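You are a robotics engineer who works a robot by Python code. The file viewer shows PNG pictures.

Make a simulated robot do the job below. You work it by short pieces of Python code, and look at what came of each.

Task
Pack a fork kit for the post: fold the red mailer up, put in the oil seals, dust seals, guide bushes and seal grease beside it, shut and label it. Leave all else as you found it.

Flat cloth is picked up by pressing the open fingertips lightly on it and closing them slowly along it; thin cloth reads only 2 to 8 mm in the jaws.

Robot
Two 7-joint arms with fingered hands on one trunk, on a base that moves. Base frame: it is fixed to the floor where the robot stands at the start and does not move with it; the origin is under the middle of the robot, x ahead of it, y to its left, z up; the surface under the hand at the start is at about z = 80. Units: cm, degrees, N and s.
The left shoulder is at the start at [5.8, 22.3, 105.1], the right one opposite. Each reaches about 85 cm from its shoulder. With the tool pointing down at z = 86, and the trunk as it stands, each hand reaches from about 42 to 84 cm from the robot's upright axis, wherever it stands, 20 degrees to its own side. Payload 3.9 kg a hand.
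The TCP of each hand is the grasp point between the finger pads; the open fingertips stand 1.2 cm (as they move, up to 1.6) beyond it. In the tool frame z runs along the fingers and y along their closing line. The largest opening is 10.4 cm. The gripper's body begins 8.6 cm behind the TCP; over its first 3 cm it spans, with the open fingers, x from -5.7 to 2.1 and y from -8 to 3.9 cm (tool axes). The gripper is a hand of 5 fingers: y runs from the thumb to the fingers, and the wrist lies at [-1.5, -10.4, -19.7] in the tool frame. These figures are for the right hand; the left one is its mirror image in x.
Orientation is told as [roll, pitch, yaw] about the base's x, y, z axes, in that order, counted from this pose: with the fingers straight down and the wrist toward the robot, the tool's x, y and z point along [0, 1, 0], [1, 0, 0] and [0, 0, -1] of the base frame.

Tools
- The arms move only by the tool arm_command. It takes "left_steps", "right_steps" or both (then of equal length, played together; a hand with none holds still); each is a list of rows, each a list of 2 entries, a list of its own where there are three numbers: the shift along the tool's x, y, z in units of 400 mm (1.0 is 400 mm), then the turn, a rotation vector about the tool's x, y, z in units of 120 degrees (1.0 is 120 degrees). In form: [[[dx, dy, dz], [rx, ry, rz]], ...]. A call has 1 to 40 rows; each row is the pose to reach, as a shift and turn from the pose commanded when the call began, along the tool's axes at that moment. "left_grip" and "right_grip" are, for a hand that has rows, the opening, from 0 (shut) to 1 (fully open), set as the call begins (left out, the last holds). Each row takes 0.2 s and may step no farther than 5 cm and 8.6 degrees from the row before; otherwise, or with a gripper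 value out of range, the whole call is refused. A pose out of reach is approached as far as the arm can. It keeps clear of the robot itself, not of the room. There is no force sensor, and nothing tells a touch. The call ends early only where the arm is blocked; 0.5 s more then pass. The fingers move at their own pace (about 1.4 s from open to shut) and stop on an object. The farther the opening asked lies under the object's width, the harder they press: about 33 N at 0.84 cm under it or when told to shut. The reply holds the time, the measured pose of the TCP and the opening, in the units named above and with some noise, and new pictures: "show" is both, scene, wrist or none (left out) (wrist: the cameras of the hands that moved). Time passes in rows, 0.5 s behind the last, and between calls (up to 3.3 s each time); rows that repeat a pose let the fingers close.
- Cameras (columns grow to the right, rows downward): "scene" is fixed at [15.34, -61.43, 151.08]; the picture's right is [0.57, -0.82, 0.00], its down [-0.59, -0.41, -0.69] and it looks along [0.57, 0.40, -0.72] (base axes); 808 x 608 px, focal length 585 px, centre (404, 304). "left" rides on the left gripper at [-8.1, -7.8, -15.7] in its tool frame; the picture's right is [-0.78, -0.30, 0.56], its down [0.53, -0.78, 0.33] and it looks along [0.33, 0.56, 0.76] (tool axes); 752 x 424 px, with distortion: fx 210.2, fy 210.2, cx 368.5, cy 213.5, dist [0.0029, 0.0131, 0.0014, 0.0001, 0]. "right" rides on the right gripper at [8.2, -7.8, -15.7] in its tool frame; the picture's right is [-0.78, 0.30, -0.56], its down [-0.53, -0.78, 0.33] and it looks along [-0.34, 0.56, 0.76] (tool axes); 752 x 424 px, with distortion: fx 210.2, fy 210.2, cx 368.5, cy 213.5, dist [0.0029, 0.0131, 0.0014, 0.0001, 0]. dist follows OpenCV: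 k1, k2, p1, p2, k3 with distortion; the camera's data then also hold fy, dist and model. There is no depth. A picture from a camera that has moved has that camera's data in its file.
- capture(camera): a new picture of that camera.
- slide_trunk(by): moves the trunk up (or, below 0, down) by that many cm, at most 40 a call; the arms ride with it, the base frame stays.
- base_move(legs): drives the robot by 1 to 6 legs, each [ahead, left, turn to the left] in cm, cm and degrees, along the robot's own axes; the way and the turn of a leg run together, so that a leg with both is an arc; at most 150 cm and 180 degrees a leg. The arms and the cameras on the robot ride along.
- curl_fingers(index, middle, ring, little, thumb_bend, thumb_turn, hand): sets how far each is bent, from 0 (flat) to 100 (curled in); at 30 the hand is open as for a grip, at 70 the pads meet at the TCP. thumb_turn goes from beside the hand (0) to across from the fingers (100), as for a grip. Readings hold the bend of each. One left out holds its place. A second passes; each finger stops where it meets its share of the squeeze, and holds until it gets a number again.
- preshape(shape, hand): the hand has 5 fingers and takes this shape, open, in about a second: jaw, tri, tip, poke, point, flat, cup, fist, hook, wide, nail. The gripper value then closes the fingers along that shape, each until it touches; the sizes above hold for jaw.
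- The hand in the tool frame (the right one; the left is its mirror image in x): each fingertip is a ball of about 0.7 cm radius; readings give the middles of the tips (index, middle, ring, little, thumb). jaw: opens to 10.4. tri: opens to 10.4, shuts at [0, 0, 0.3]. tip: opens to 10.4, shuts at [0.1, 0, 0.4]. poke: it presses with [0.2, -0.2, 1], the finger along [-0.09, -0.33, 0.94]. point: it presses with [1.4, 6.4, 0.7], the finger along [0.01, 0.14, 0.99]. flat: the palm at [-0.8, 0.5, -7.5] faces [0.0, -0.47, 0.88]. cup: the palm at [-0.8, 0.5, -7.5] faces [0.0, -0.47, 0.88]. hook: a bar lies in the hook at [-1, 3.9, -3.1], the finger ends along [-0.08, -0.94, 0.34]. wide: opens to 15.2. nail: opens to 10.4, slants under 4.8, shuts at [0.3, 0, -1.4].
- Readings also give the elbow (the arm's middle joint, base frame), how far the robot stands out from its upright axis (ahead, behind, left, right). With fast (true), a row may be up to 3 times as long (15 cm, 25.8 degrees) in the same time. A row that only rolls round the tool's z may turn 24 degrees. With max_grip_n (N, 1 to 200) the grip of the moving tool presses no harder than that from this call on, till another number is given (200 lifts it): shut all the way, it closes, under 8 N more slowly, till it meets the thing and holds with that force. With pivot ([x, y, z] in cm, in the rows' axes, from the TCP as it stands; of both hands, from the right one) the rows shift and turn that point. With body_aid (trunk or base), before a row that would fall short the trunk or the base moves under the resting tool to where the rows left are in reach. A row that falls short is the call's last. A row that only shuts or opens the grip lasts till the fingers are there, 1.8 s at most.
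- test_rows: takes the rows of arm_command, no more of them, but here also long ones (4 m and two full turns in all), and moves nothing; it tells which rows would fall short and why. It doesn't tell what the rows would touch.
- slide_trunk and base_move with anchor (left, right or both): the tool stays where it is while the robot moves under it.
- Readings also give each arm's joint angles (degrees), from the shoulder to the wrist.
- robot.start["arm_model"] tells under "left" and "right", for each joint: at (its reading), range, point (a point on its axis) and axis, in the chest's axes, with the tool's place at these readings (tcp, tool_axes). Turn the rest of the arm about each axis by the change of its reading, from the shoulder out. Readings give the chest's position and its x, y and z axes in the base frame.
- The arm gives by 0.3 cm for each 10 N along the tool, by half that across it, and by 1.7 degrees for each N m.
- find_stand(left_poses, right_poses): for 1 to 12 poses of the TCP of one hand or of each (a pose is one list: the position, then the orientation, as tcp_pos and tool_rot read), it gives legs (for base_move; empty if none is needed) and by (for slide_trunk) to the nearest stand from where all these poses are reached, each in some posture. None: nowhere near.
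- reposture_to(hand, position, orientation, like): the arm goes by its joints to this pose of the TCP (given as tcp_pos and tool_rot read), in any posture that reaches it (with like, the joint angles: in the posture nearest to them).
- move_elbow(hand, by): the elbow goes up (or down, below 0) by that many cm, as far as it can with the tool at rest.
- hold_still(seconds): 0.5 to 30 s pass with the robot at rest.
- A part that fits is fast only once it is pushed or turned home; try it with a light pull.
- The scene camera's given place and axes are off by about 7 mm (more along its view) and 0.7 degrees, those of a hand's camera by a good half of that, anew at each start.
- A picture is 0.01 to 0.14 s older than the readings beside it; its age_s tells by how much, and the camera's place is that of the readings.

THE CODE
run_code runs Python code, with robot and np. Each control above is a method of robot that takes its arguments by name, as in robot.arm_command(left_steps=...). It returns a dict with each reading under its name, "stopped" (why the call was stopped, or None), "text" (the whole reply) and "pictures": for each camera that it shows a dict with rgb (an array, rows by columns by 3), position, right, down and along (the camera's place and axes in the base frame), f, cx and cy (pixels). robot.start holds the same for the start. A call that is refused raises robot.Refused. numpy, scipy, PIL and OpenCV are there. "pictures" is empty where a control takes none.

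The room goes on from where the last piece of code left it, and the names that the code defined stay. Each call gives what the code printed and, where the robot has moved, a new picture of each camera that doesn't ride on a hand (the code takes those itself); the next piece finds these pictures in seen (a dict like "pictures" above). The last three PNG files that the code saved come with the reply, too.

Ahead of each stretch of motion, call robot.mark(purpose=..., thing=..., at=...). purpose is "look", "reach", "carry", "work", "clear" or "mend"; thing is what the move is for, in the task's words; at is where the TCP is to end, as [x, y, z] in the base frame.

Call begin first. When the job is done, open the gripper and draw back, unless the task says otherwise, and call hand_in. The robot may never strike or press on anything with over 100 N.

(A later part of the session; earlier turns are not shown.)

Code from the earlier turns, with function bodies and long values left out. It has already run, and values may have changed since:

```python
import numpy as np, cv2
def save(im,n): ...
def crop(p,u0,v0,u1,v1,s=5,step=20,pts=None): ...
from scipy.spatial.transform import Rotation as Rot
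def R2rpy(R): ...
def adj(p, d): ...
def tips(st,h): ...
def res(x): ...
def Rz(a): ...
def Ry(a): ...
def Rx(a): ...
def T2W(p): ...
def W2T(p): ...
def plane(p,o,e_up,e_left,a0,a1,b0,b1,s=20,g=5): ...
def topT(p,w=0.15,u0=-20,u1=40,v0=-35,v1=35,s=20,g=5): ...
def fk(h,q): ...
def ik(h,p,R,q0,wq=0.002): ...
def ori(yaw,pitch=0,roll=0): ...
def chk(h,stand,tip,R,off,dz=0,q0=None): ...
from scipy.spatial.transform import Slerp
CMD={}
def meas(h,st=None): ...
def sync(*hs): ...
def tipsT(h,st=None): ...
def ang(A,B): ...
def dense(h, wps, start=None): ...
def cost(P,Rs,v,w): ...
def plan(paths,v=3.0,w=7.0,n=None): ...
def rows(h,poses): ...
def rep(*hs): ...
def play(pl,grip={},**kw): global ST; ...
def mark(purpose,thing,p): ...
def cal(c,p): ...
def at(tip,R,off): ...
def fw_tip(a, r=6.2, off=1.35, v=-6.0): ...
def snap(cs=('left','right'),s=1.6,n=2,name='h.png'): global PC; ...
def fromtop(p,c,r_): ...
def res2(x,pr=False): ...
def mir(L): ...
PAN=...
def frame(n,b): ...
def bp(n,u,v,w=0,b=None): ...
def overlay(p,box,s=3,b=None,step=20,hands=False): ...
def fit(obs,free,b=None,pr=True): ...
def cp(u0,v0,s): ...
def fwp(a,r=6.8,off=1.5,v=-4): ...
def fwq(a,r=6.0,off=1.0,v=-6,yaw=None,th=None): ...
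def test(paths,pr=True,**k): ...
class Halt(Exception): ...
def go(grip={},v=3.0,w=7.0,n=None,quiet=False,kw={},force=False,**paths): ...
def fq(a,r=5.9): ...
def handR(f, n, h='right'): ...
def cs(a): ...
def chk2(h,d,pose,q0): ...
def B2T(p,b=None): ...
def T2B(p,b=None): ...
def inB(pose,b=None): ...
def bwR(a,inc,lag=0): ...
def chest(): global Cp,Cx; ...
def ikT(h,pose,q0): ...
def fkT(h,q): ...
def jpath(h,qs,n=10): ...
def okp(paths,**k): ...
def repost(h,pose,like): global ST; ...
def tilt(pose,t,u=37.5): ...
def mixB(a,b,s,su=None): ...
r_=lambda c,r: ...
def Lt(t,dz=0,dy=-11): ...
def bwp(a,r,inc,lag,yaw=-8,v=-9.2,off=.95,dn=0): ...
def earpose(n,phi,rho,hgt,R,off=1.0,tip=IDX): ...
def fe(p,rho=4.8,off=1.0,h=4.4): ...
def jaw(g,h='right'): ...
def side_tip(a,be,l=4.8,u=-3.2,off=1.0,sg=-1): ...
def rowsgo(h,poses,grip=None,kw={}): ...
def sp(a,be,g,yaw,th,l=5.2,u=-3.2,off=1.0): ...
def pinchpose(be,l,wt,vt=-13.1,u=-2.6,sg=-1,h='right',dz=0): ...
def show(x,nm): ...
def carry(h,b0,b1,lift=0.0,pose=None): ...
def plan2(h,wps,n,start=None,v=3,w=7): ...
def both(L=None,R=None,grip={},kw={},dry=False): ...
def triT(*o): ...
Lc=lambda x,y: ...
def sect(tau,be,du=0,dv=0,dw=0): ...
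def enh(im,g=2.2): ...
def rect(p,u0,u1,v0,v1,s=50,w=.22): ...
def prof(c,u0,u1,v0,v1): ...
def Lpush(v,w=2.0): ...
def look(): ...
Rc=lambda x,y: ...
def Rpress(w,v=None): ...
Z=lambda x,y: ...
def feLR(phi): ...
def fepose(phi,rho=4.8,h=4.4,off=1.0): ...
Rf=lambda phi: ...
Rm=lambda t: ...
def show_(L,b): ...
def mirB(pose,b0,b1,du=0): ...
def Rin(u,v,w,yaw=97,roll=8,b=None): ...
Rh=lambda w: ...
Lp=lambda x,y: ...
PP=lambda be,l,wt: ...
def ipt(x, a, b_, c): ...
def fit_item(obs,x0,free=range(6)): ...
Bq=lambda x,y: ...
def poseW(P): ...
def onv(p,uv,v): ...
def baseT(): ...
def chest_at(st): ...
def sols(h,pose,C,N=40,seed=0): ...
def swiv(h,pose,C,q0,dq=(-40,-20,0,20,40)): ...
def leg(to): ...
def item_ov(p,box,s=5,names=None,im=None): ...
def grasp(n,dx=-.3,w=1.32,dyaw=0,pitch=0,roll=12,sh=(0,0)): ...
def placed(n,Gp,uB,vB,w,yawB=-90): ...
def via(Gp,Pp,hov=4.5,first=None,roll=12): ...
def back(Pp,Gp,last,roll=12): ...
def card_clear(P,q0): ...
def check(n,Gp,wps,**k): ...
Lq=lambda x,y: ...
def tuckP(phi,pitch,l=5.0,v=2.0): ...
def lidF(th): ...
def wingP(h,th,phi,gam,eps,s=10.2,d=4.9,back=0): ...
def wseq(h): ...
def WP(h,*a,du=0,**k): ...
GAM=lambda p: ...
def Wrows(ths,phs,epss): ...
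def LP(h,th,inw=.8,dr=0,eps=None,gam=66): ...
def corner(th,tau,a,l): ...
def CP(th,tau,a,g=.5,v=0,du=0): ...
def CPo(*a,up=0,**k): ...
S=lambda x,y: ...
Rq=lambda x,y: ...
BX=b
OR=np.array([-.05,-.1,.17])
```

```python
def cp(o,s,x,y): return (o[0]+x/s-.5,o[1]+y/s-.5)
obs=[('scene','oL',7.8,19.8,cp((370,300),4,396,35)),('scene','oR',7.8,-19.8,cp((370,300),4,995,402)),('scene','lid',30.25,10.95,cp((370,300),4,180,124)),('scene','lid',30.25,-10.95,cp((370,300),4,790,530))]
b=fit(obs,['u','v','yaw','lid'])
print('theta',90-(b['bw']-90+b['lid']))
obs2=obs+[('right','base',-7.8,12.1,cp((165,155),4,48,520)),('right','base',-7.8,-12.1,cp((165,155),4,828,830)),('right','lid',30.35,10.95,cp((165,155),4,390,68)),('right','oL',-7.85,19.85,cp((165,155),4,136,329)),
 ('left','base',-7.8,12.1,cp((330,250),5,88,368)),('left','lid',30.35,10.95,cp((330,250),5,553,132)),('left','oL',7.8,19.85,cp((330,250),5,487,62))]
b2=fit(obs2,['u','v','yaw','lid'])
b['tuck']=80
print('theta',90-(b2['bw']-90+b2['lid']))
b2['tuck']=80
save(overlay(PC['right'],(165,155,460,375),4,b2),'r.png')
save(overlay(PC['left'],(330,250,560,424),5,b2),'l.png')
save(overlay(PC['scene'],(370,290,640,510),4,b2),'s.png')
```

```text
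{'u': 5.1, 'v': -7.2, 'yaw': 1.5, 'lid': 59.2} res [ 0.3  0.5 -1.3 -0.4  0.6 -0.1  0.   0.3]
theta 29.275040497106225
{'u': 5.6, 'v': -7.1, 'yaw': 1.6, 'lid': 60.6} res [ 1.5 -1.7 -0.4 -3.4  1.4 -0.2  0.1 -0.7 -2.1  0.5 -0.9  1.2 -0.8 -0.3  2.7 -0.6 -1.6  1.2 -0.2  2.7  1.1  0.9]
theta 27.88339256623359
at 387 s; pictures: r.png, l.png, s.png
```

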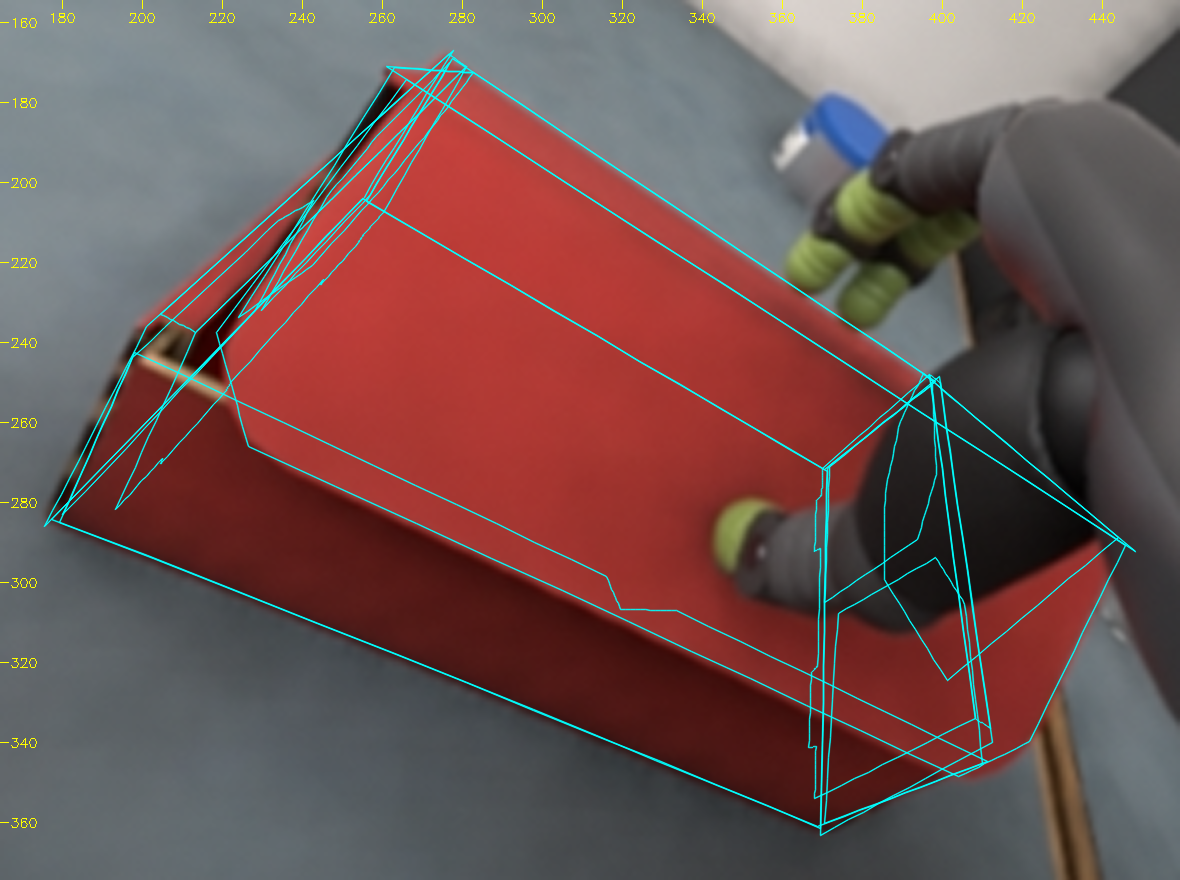

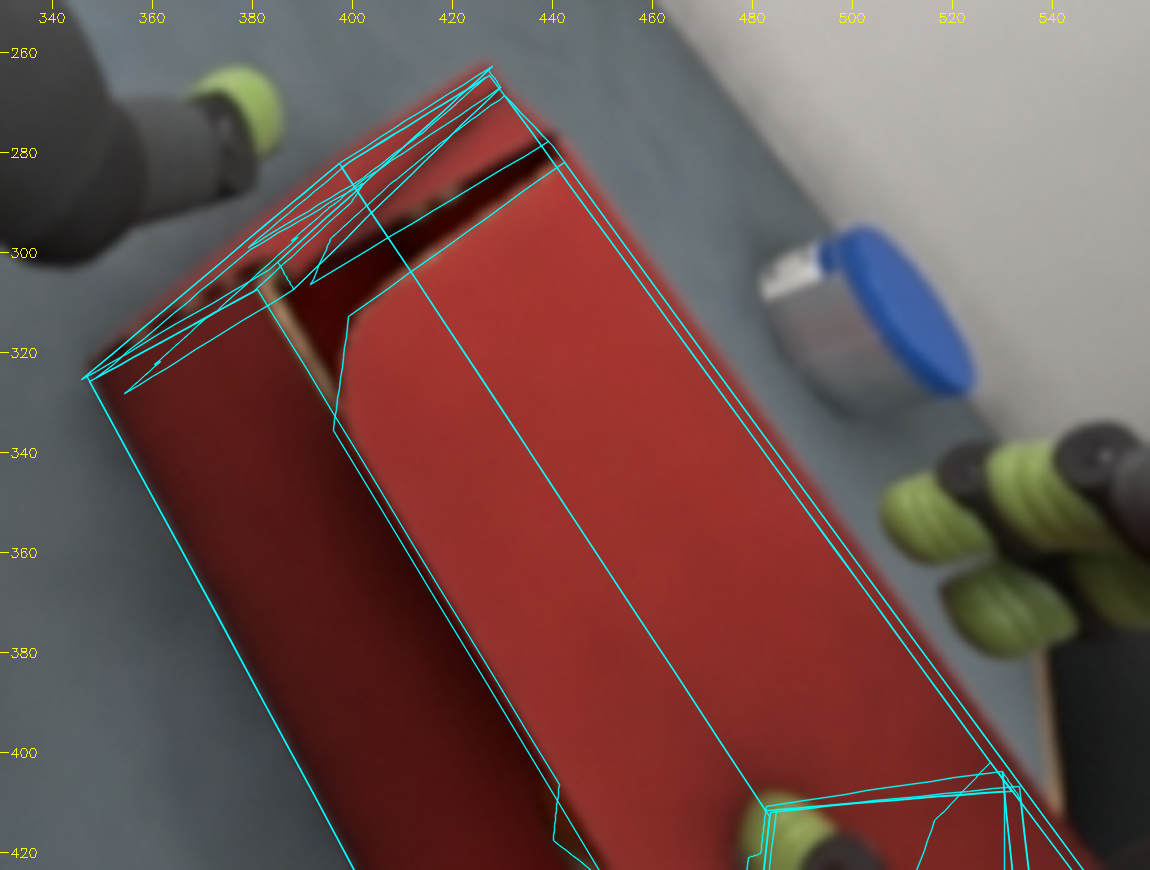

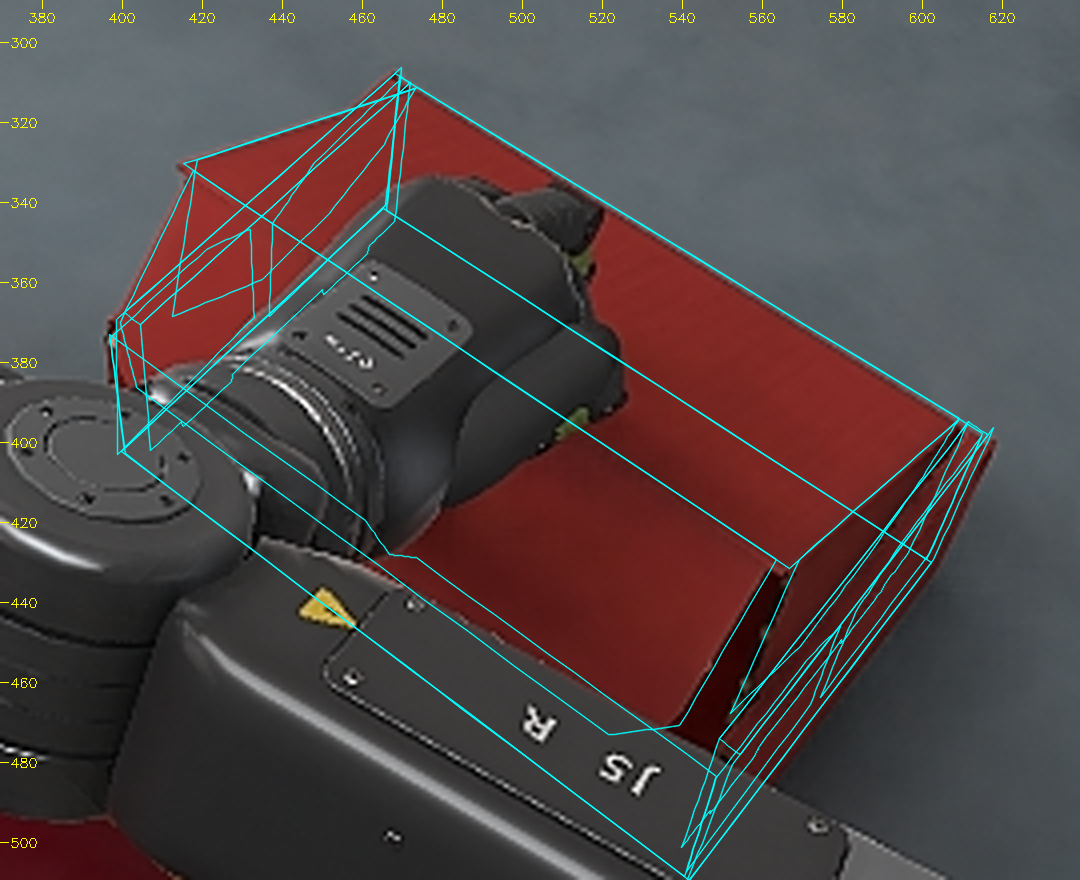

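```python
BX.update(u=5.35,v=-7.15,yaw=1.55,lid=60,tuck=80)
print(T2B(tipsT('right')).round(2))
print(jaw(1,'left'))
for yaw,tilt in [(-60,0),(-60,-15),(-70,-10),(-70,-20),(-75,-15)]:
    R=Ry(tilt)@ori(yaw)
    P=inB(at([8.9,3.5,6.2],R,[-.9,5.9,.35]))
    print(yaw,tilt,P[0].round(1),'thumb',T2B(P[0]+P[1]@[0,-6,.2]).round(1),'wrist',(P[0]+P[1]@[1.5,-10.4,-19.7]).round(1))
    up=(P[0]+[0.5,0,8],P[1])
    print(test({'left':[up,P]}))
```

```text
[[-2.97  1.02 15.31]
 [-2.96 -0.77 15.27]
 [-9.19 -2.41 18.83]
 [-9.53 -3.49 19.37]
 [-8.97  0.08 12.23]]
[[-0.6   5.85  0.38]
 [ 1.1   5.9   0.4 ]
 [ 0.   -5.95  0.25]]
-60 0 [11.8  2.1  6.6] thumb [ 3.7 14.3  6.4] wrist [ 7.7 11.7 26.2]
24 rows: every row is in reach
True
-60 -15 [11.8  2.1  6. ] thumb [ 3.9 14.3  5. ] wrist [ 2.7 11.6 24. ]
24 rows: every row is in reach
True
-70 -10 [12.8  2.4  6.3] thumb [ 5.7 15.   5.8] wrist [ 7.  12.5 25.4]
25 rows: every row is in reach
True
-70 -20 [12.8  2.4  6.1] thumb [ 5.8 15.   5.2] wrist [ 3.7 12.5 23.9]
25 rows: every row is in reach
True
-75 -15 [13.3  2.5  6.4] thumb [ 6.7 15.2  5.8] wrist [ 6.7 12.8 25.1]
26 rows: every row is in reach
True
at 387 s; pictures: scene
```

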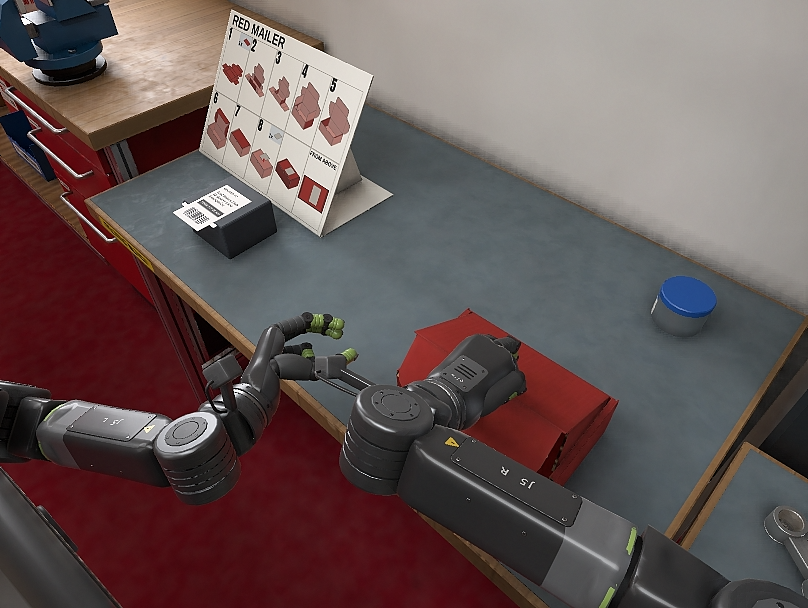

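```python
RL=Ry(-6)@ori(-72)
IDX=[-.9,5.9,.35]
Pb=inB(at([9.3,3.3,6.3],RL,IDX)); Pc=inB(at([8.55,3.3,6.0],RL,IDX))
Pu=(Pb[0]+[0.0,1.5,6.5],Pb[1])
R0l=CMD['left'][1]
Rm=Slerp([0,1],Rot.from_matrix([R0l,Pb[1]]))([.55])[0].as_matrix()
Pm=(np.array([4,14,16.5]),Rm)
pl=plan({'left':[Pm,Pu,Pb,Pc]},3,7)['left']
def lidclear(pB):
    Hh,es,en=lidF(28.5);d=pB-Hh;s=np.clip(d@es,0,14.85);q=Hh+s*es;q[1]=np.clip(pB[1],-12.1,12.1)
    q[2]=min(q[2],max(pB[2],0))
    return np.linalg.norm(pB-q)
pts={'idx':[-.9,5.9,.35],'mid':[.9,5.9,.35],'th':[0,-6,.2],'lit':[4.3,1,-5.5],'cam':[-8.1,-7.8,-15.7],'kn':[-1,6,-6]}
for P in pl: print(P[0].round(1),{k:round(float(lidclear(T2B(P[0]+P[1]@np.array(v)))),1) for k,v in pts.items()}, round(float(np.linalg.norm(P[0]+P[1]@[-8.1,-7.8,-15.7]-(CMD['right'][0]+CMD['right'][1]@[8.2,-7.8,-15.7]))),1))
both(L=pl,dry=True)
```

```text
[-7.  10.5 14.1] {'idx': 11.5, 'mid': 11.9, 'th': 8.6, 'lit': 15.1, 'cam': 24.3, 'kn': 16.3} 10.6
[-6.  11.4 14.5] {'idx': 11.7, 'mid': 12.1, 'th': 8.2, 'lit': 15.1, 'cam': 24.0, 'kn': 16.3} 11.1
[-5.  12.1 15. ] {'idx': 11.8, 'mid': 12.3, 'th': 7.9, 'lit': 15.2, 'cam': 23.7, 'kn': 16.3} 11.7
[-4.1 12.6 15.3] {'idx': 12.0, 'mid': 12.5, 'th': 7.7, 'lit': 15.3, 'cam': 23.4, 'kn': 16.4} 12.3
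[-3.1 13.1 15.6] {'idx': 12.1, 'mid': 12.6, 'th': 7.7, 'lit': 15.5, 'cam': 23.0, 'kn': 16.4} 12.9
[-2.1 13.4 15.9] {'idx': 12.2, 'mid': 12.7, 'th': 7.7, 'lit': 15.6, 'cam': 22.7, 'kn': 16.4} 13.4
[-1.2 13.6 16.1] {'idx': 12.2, 'mid': 12.7, 'th': 7.8, 'lit': 15.7, 'cam': 22.4, 'kn': 16.4} 14.0
[-0.2 13.8 16.2] {'idx': 12.1, 'mid': 12.7, 'th': 8.0, 'lit': 15.9, 'cam': 22.1, 'kn': 16.3} 14.6
[ 0.8 13.9 16.3] {'idx': 12.0, 'mid': 12.6, 'th': 8.2, 'lit': 16.1, 'cam': 21.7, 'kn': 16.3} 15.2
[ 1.8 14.  16.4] {'idx': 11.8, 'mid': 12.4, 'th': 8.6, 'lit': 16.3, 'cam': 21.4, 'kn': 16.2} 15.8
[ 2.7 14.  16.5] {'idx': 11.6, 'mid': 12.3, 'th': 9.1, 'lit': 16.5, 'cam': 21.1, 'kn': 16.2} 16.5
[ 3.7 14.  16.5] {'idx': 11.3, 'mid': 12.1, 'th': 9.7, 'lit': 16.7, 'cam': 20.8, 'kn': 16.1} 17.1
[ 4.7 13.9 16.5] {'idx': 11.0, 'mid': 11.8, 'th': 10.2, 'lit': 16.8, 'cam': 20.5, 'kn': 15.9} 17.7
[ 5.9 13.4 16.4] {'idx': 10.5, 'mid': 11.3, 'th': 10.3, 'lit': 16.5, 'cam': 19.9, 'kn': 15.4} 18.1
[ 7.1 12.5 16.3] {'idx': 9.9, 'mid': 10.7, 'th': 10.1, 'lit': 16.0, 'cam': 19.1, 'kn': 14.9} 18.2
[ 8.4 11.4 16.1] {'idx': 9.4, 'mid': 10.0, 'th': 9.7, 'lit': 15.3, 'cam': 18.1, 'kn': 14.3} 18.2
[ 9.7 10.2 15.8] {'idx': 8.9, 'mid': 9.5, 'th': 9.0, 'lit': 14.6, 'cam': 17.1, 'kn': 13.9} 18.3
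[10.8  8.8 15.4] {'idx': 8.6, 'mid': 9.1, 'th': 8.3, 'lit': 13.9, 'cam': 16.1, 'kn': 13.5} 18.3
[11.9  7.4 15. ] {'idx': 8.1, 'mid': 8.8, 'th': 7.6, 'lit': 13.3, 'cam': 15.3, 'kn': 13.1} 18.4
[12.7  6.  14.4] {'idx': 7.4, 'mid': 8.2, 'th': 6.9, 'lit': 12.9, 'cam': 14.5, 'kn': 12.5} 18.5
[13.2  4.8 13.8] {'idx': 6.4, 'mid': 7.3, 'th': 6.2, 'lit': 12.4, 'cam': 13.9, 'kn': 11.6} 18.6
[13.4  3.8 13.1] {'idx': 5.2, 'mid': 6.2, 'th': 5.7, 'lit': 11.9, 'cam': 13.2, 'kn': 10.4} 18.5
[13.4  2.9 10.3] {'idx': 2.8, 'mid': 4.2, 'th': 3.6, 'lit': 9.5, 'cam': 10.4, 'kn': 7.9} 17.9
[13.4  2.4  7.3] {'idx': 1.8, 'mid': 3.5, 'th': 3.0, 'lit': 7.1, 'cam': 7.5, 'kn': 5.3} 17.8
[12.7  2.2  6.2] {'idx': 1.1, 'mid': 2.8, 'th': 3.1, 'lit': 5.7, 'cam': 6.3, 'kn': 4.0} 17.3
25 rows ok
at 387 s; pictures: scene
```

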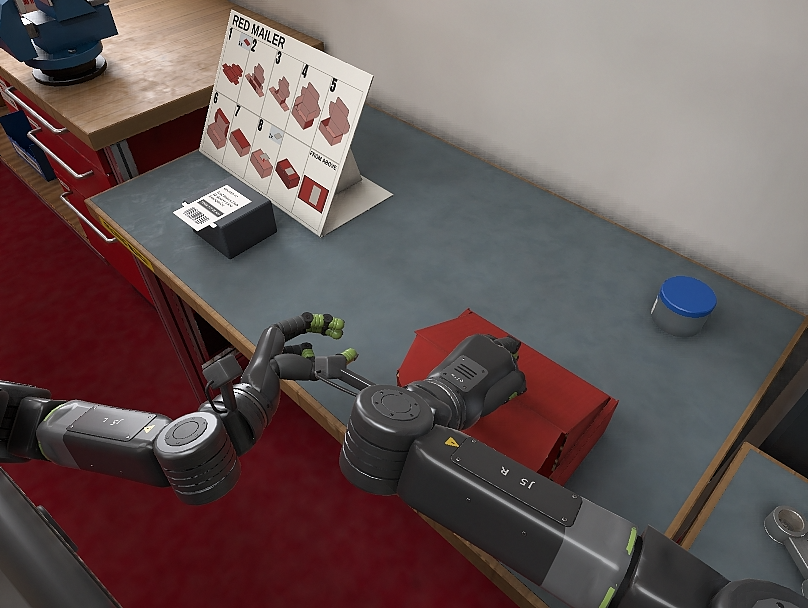

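```python
Pm=(np.array([4,12.5,16.5]),Rm)
pl=plan({'left':[Pm,Pu,Pb]},2.6,7)['left']
pl+=plan2('left',[Pc],2,start=Pb)
mark('reach','red mailer (steady it from behind)',Pc[0])
both(L=pl,grip={'left':1.0})
print(T2B(tipsT('left')).round(2))
snap()
save(crop(PC['scene'],370,240,680,520,3,20),'s.png')
```

```text
left tcp [13.03  2.3   6.33] rpy [  5.8  -2.3 -69.9] err [0.38 0.06 0.08] 0.8 open 10.29 q [  96   14 -125   54  -28   36  112] elbow [-17.  24.  37.]
[[ 8.99  3.45  6.17]
 [10.75  4.01  6.2 ]
 [ 9.46 10.78 12.05]
 [10.54 11.23 12.85]
 [ 6.05 14.94  5.98]]
at 393 s; pictures: scene, h.png, s.png
```

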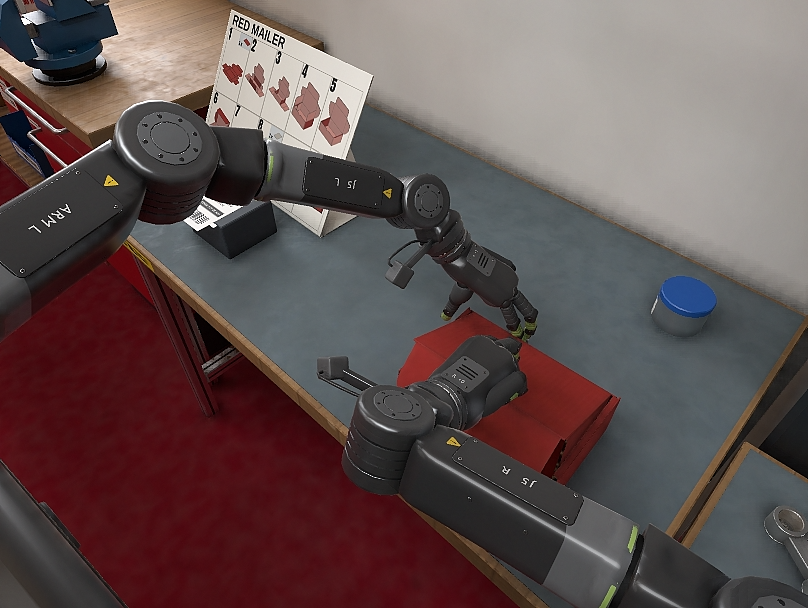

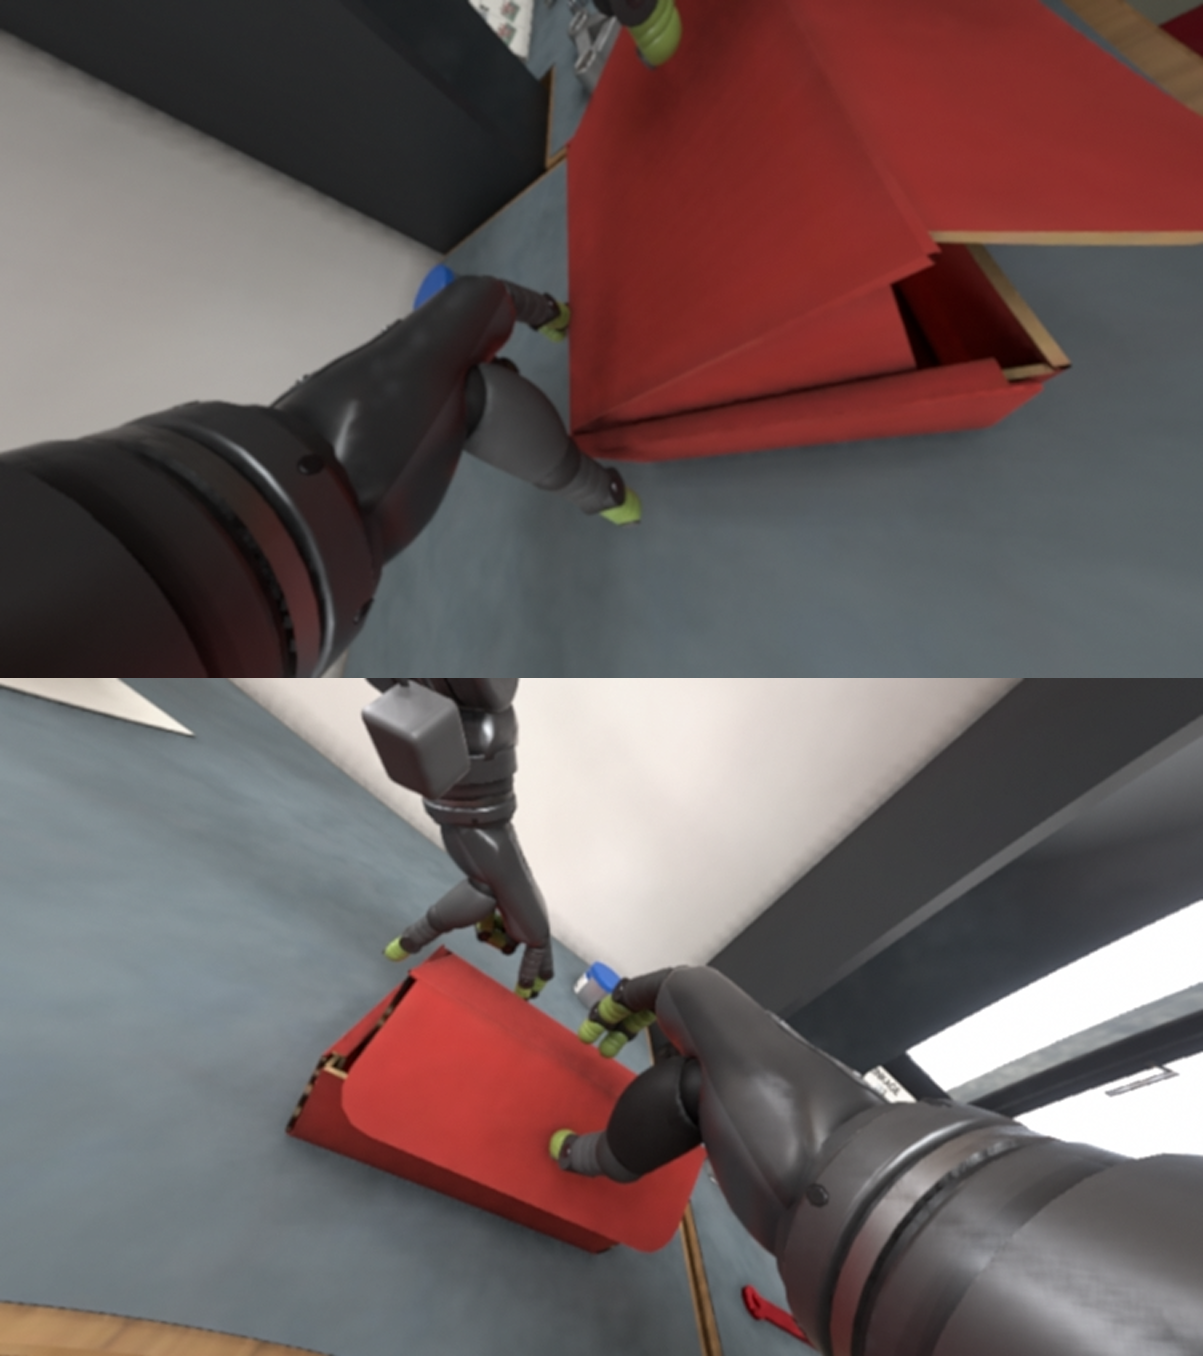

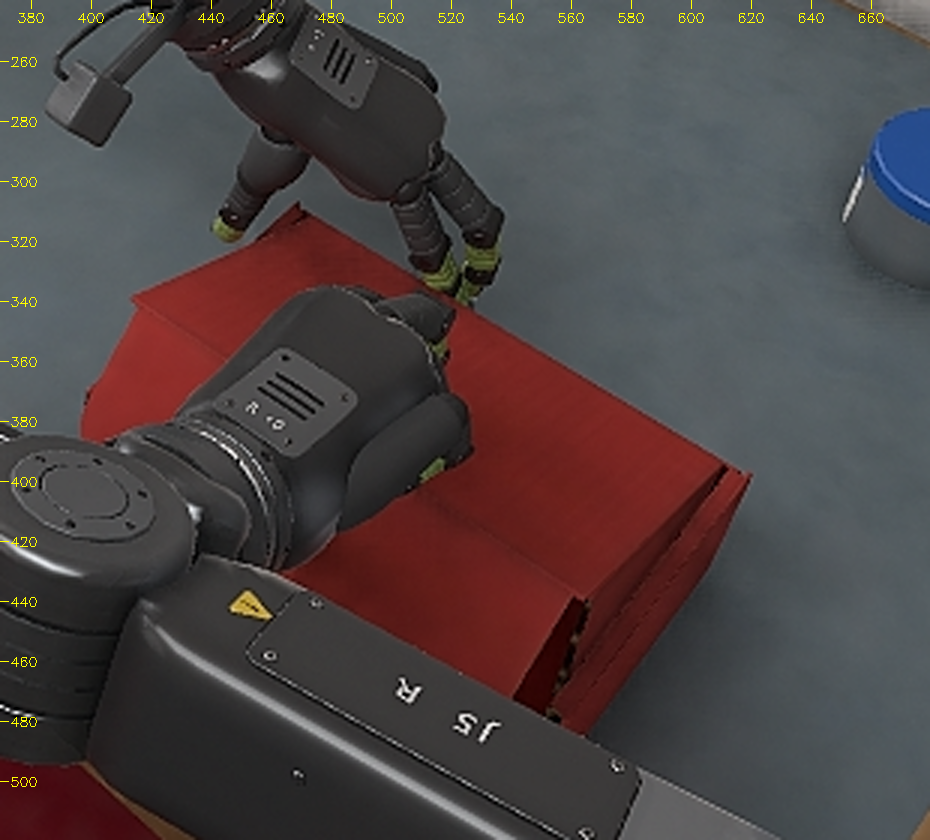

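```python
rep()
print(T2B(tipsT('right')).round(2))
save(crop(PC['scene'],370,290,640,510,4,20),'s.png')
save(crop(PC['left'],340,0,752,320,3,20),'l.png')
save(crop(PC['right'],165,155,460,375,4,20),'r.png')
```

```text
left tcp [13.03  2.3   6.33] rpy [  5.8  -2.3 -69.9] err [0.38 0.06 0.08] 0.8 open 10.29 q [  96   14 -125   54  -28   36  112] elbow [-17.  24.  37.]
right tcp [-0.54 -7.21 13.77] rpy [  0.1 -26.5   1.9] err [-0.06  0.09 -0.26] 0.6 open 5.33 q [ 73  27 -92 122   6 -98  93] elbow [-15. -39.  27.]
[[-2.76  1.   14.93]
 [-2.76 -0.79 14.89]
 [-8.99 -2.43 18.45]
 [-9.32 -3.52 18.99]
 [-8.97  0.03 11.89]]
at 393 s; pictures: s.png, l.png, r.png
```

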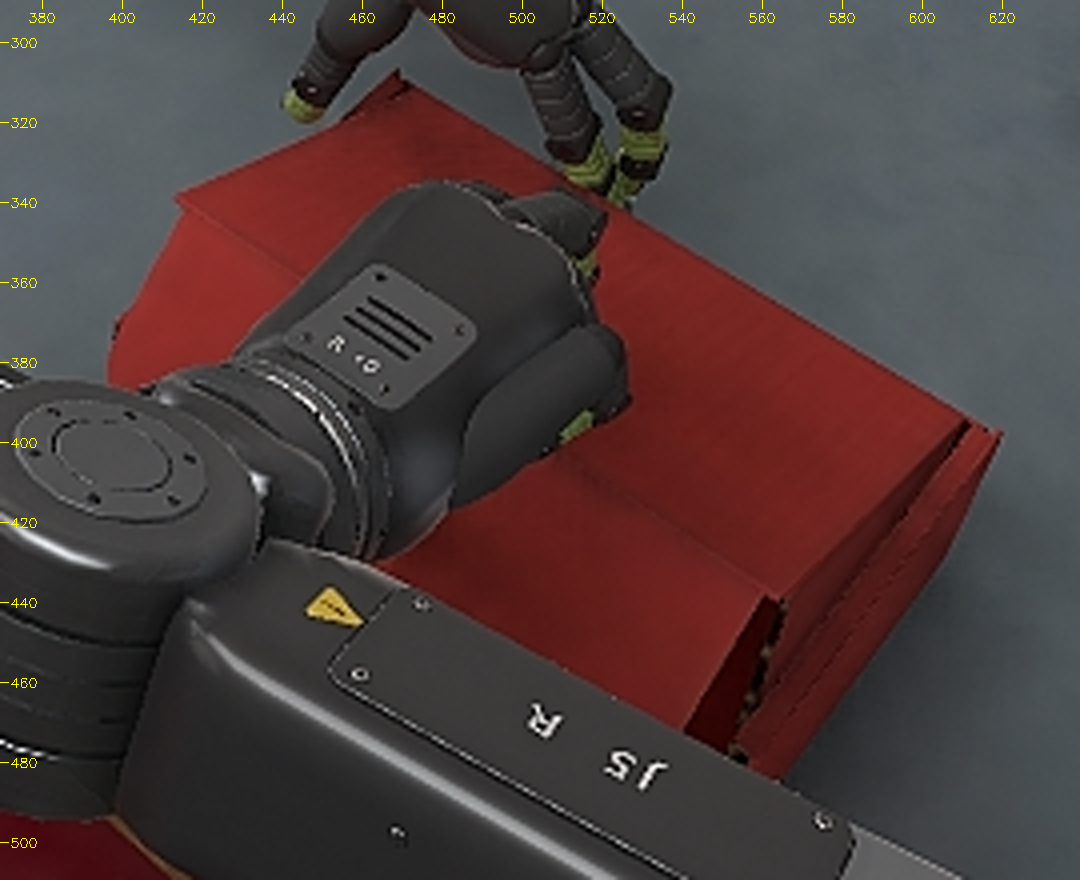

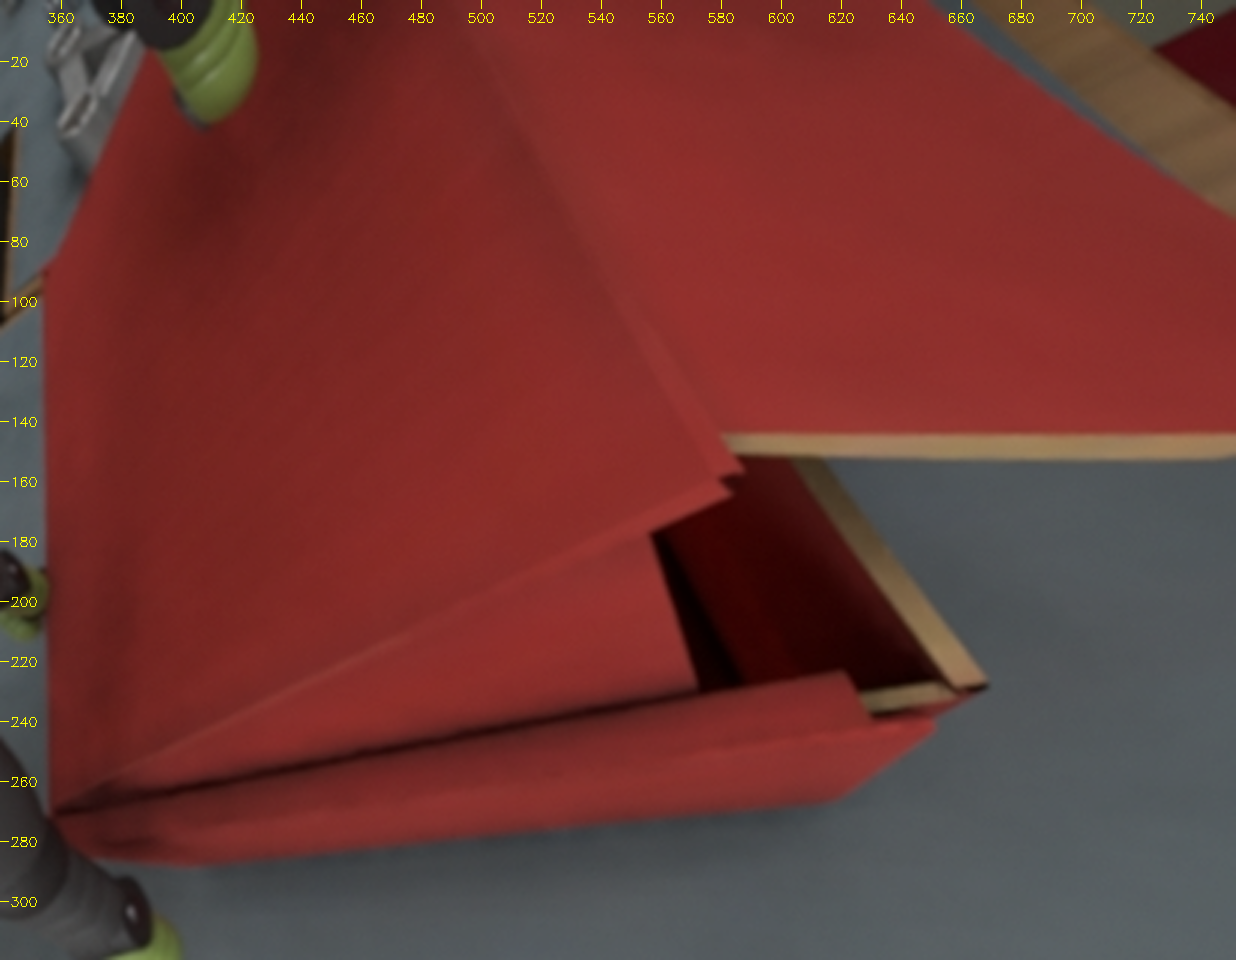

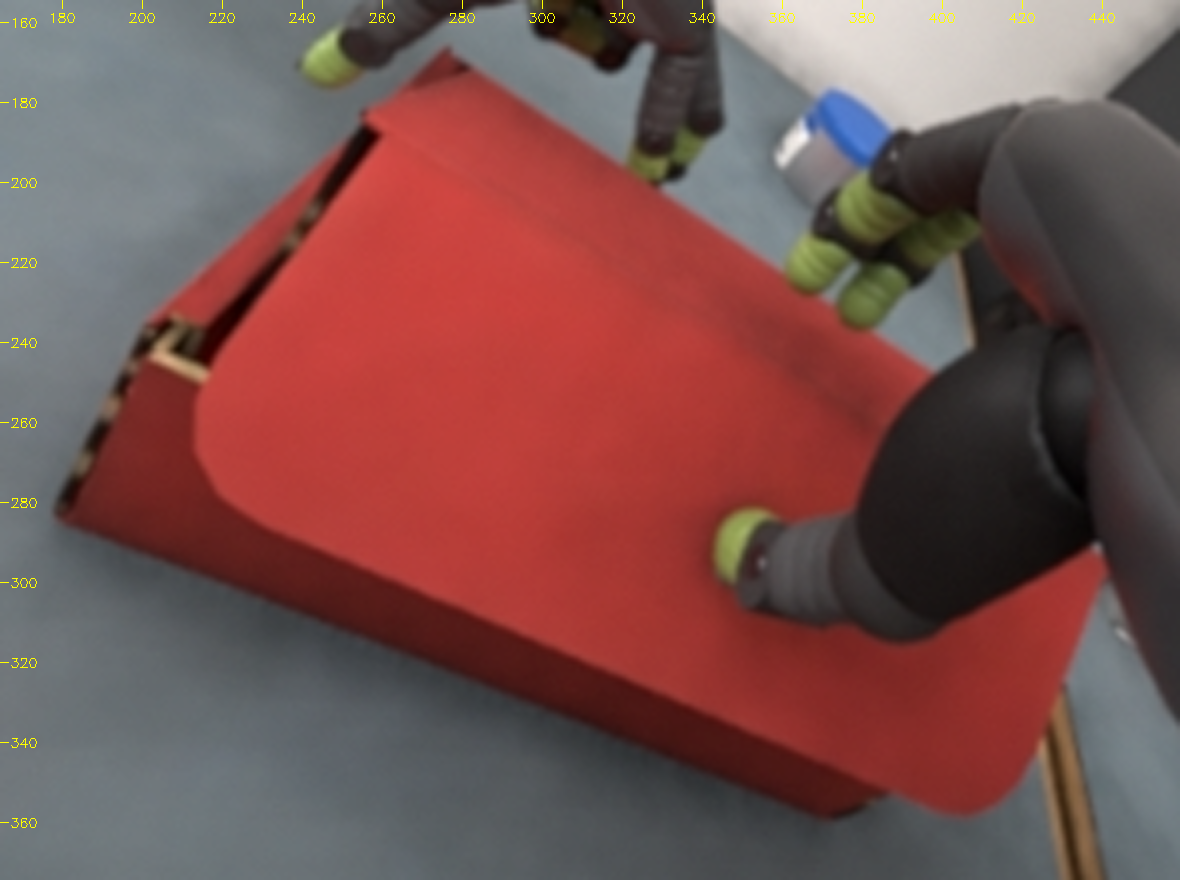

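```python
S=lambda x,y:cp((370,290),4,x,y);Lc=lambda x,y:cp((340,0),3,x,y);Rc=lambda x,y:cp((165,155),4,x,y)
obs=[('scene','oL',7.8,19.8,S(397,70)),('scene','oR',7.8,-19.8,S(1003,433)),('scene','lid',30.25,10.95,S(175,199)),('scene','lid',30.25,-10.95,S(782,600))]
b=fit(obs,['u','v','yaw','lid']);print('theta',90-(b['bw']-90+b['lid']))
obr=[('right','base',-7.8,12.1,Rc(55,517)),('right','base',-7.8,-12.1,Rc(832,820)),('right','lid',30.35,10.95,Rc(364,110)),('right','oL',-7.85,19.85,Rc(142,325)),('right','fw',-15.42,11.78,Rc(152,355)),('right','tuck',37.35,8.0,Rc(275,530))]
b3=fit(obr,['u','v','yaw','lid','tuck','fw']);print('theta',90-(b3['bw']-90+b3['lid']))
obl=[('left','oL',7.8,19.85,Lc(52,838)),('left','oL',-7.85,19.85,Lc(935,722)),('left','lid',30.35,10.95,Lc(745,472)),('left','fw',-15.42,11.78,Lc(975,690)),('left','base',-7.85,12.1,Lc(835,800)),('left','lid',15.45,-10.95,Lc(45,275))]
b4=fit(obl,['u','v','yaw','lid','fw']);print('theta',90-(b4['bw']-90+b4['lid']))
b5=fit(obs+obr+obl,['u','v','yaw','lid','tuck','fw']);print('theta',90-(b5['bw']-90+b5['lid']))
save(overlay(PC['left'],(340,0,752,320),3,b5),'l.png')
save(overlay(PC['right'],(165,155,460,375),4,b5),'r.png')
```

```text
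{'u': 5.5, 'v': -7.2, 'yaw': 2.2, 'lid': 64.5} res [ 0.6  0.9 -1.8 -0.6  0.3 -0.2  0.1  0.3]
theta 23.98487951260398
{'u': 6.0, 'v': -7.1, 'yaw': 2.5, 'lid': 65.2, 'tuck': 64.3, 'fw': 84.6} res [-1.8  0.6  0.3  0.1  0.1  0.2  4.1 -0.6 -1.4 -1.4  0.7  0.3]
theta 23.31381525188891
{'u': 5.7, 'v': -7.0, 'yaw': 1.5, 'lid': 65.7, 'fw': 86.0} res [-7.5  0.1  1.3 -5.3 -0.3  0.7 -0.  -0.2 -0.3  0.7 -0.6 -1. ]
theta 22.775775887053896
{'u': 5.8, 'v': -7.0, 'yaw': 1.8, 'lid': 65.9, 'tuck': 70.1, 'fw': 85.9} res [ 1.4 -1.3 -2.1 -2.7  0.1 -1.  -2.1 -0.5 -4.  -0.1 -0.7  2.4 -3.4  1.1  1.5 -1.6 -2.4 -4.  -2.9 -0.8 -7.4  0.4  0.6 -6.9 -0.3 -0.5 -0.1 -1.9 -0.6
 -0.3 -1.3 -0.3]
theta 22.61048993590566
at 393 s; pictures: l.png, r.png
```

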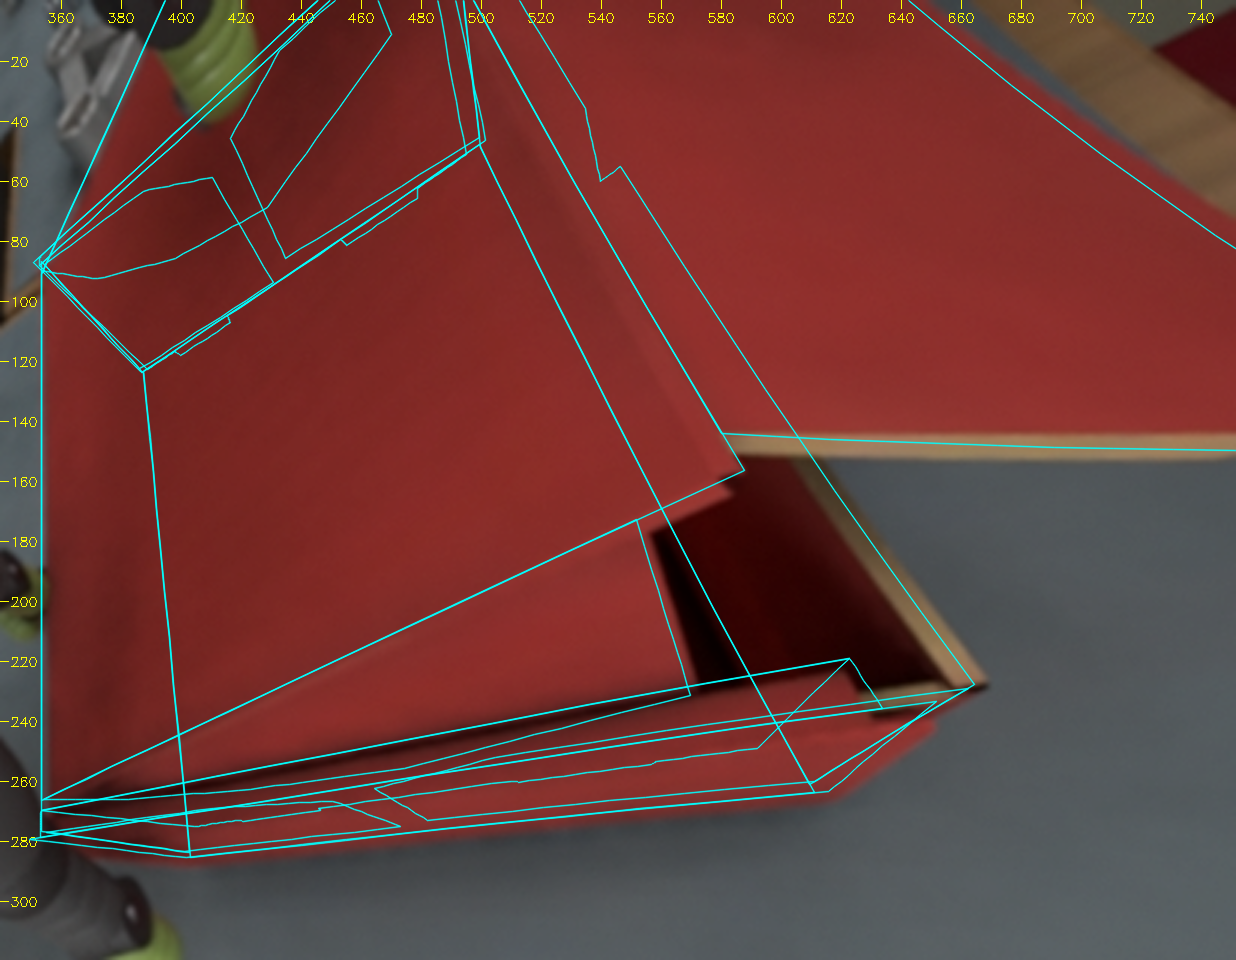

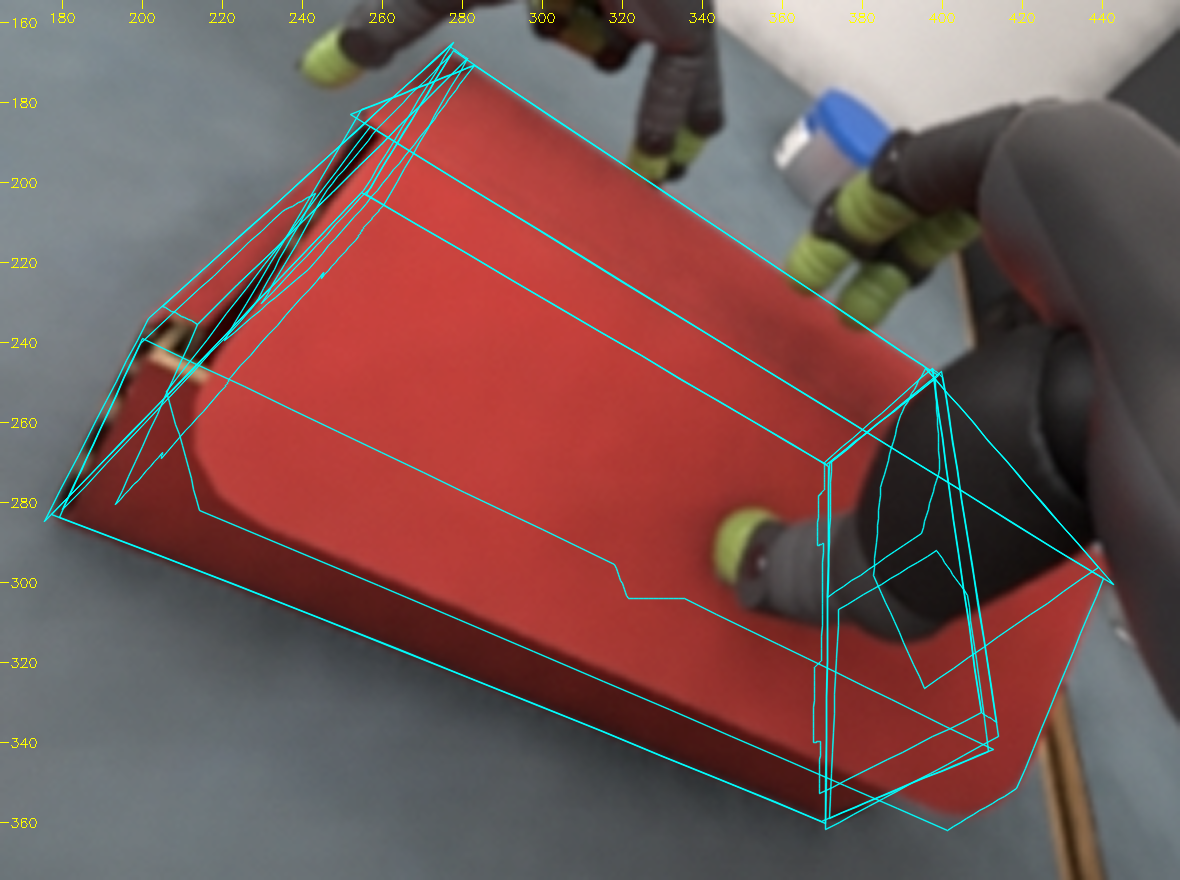

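```python
BX.update(u=5.7,v=-7.1,yaw=1.9,lid=65.5,tuck=66,fw=85)
Tm=T2B(tipsT('right'))[4];print(Tm)
P0=CMD['right'];RB=Rz(BX['yaw'])
P1=(P0[0]+RB@[-0.9,0,1.0],P0[1]);P2=(P0[0]+RB@[-1.0,0,2.9],P0[1])
mark('mend','red mailer lid (let it rise again)',P2[0])
both(R=plan2('right',[P1,P2],6))
print(T2B(tipsT('right')).round(2))
snap()
save(crop(PC['scene'],370,290,640,510,4,20),'s.png')
```

```text
[-9.32  0.04 11.89]
right tcp [-1.5  -7.24 16.53] rpy [  0.1 -26.6   1.9] err [-0.02  0.1  -0.4 ] 0.5 open 5.13 q [  75   26  -89  126    9 -102   92] elbow [-14. -40.  28.]
[[ -4.07   0.98  17.7 ]
 [ -4.07  -0.81  17.66]
 [-10.32  -2.41  21.2 ]
 [-10.66  -3.49  21.75]
 [-10.14   0.1   14.77]]
at 394 s; pictures: scene, h.png, s.png
```

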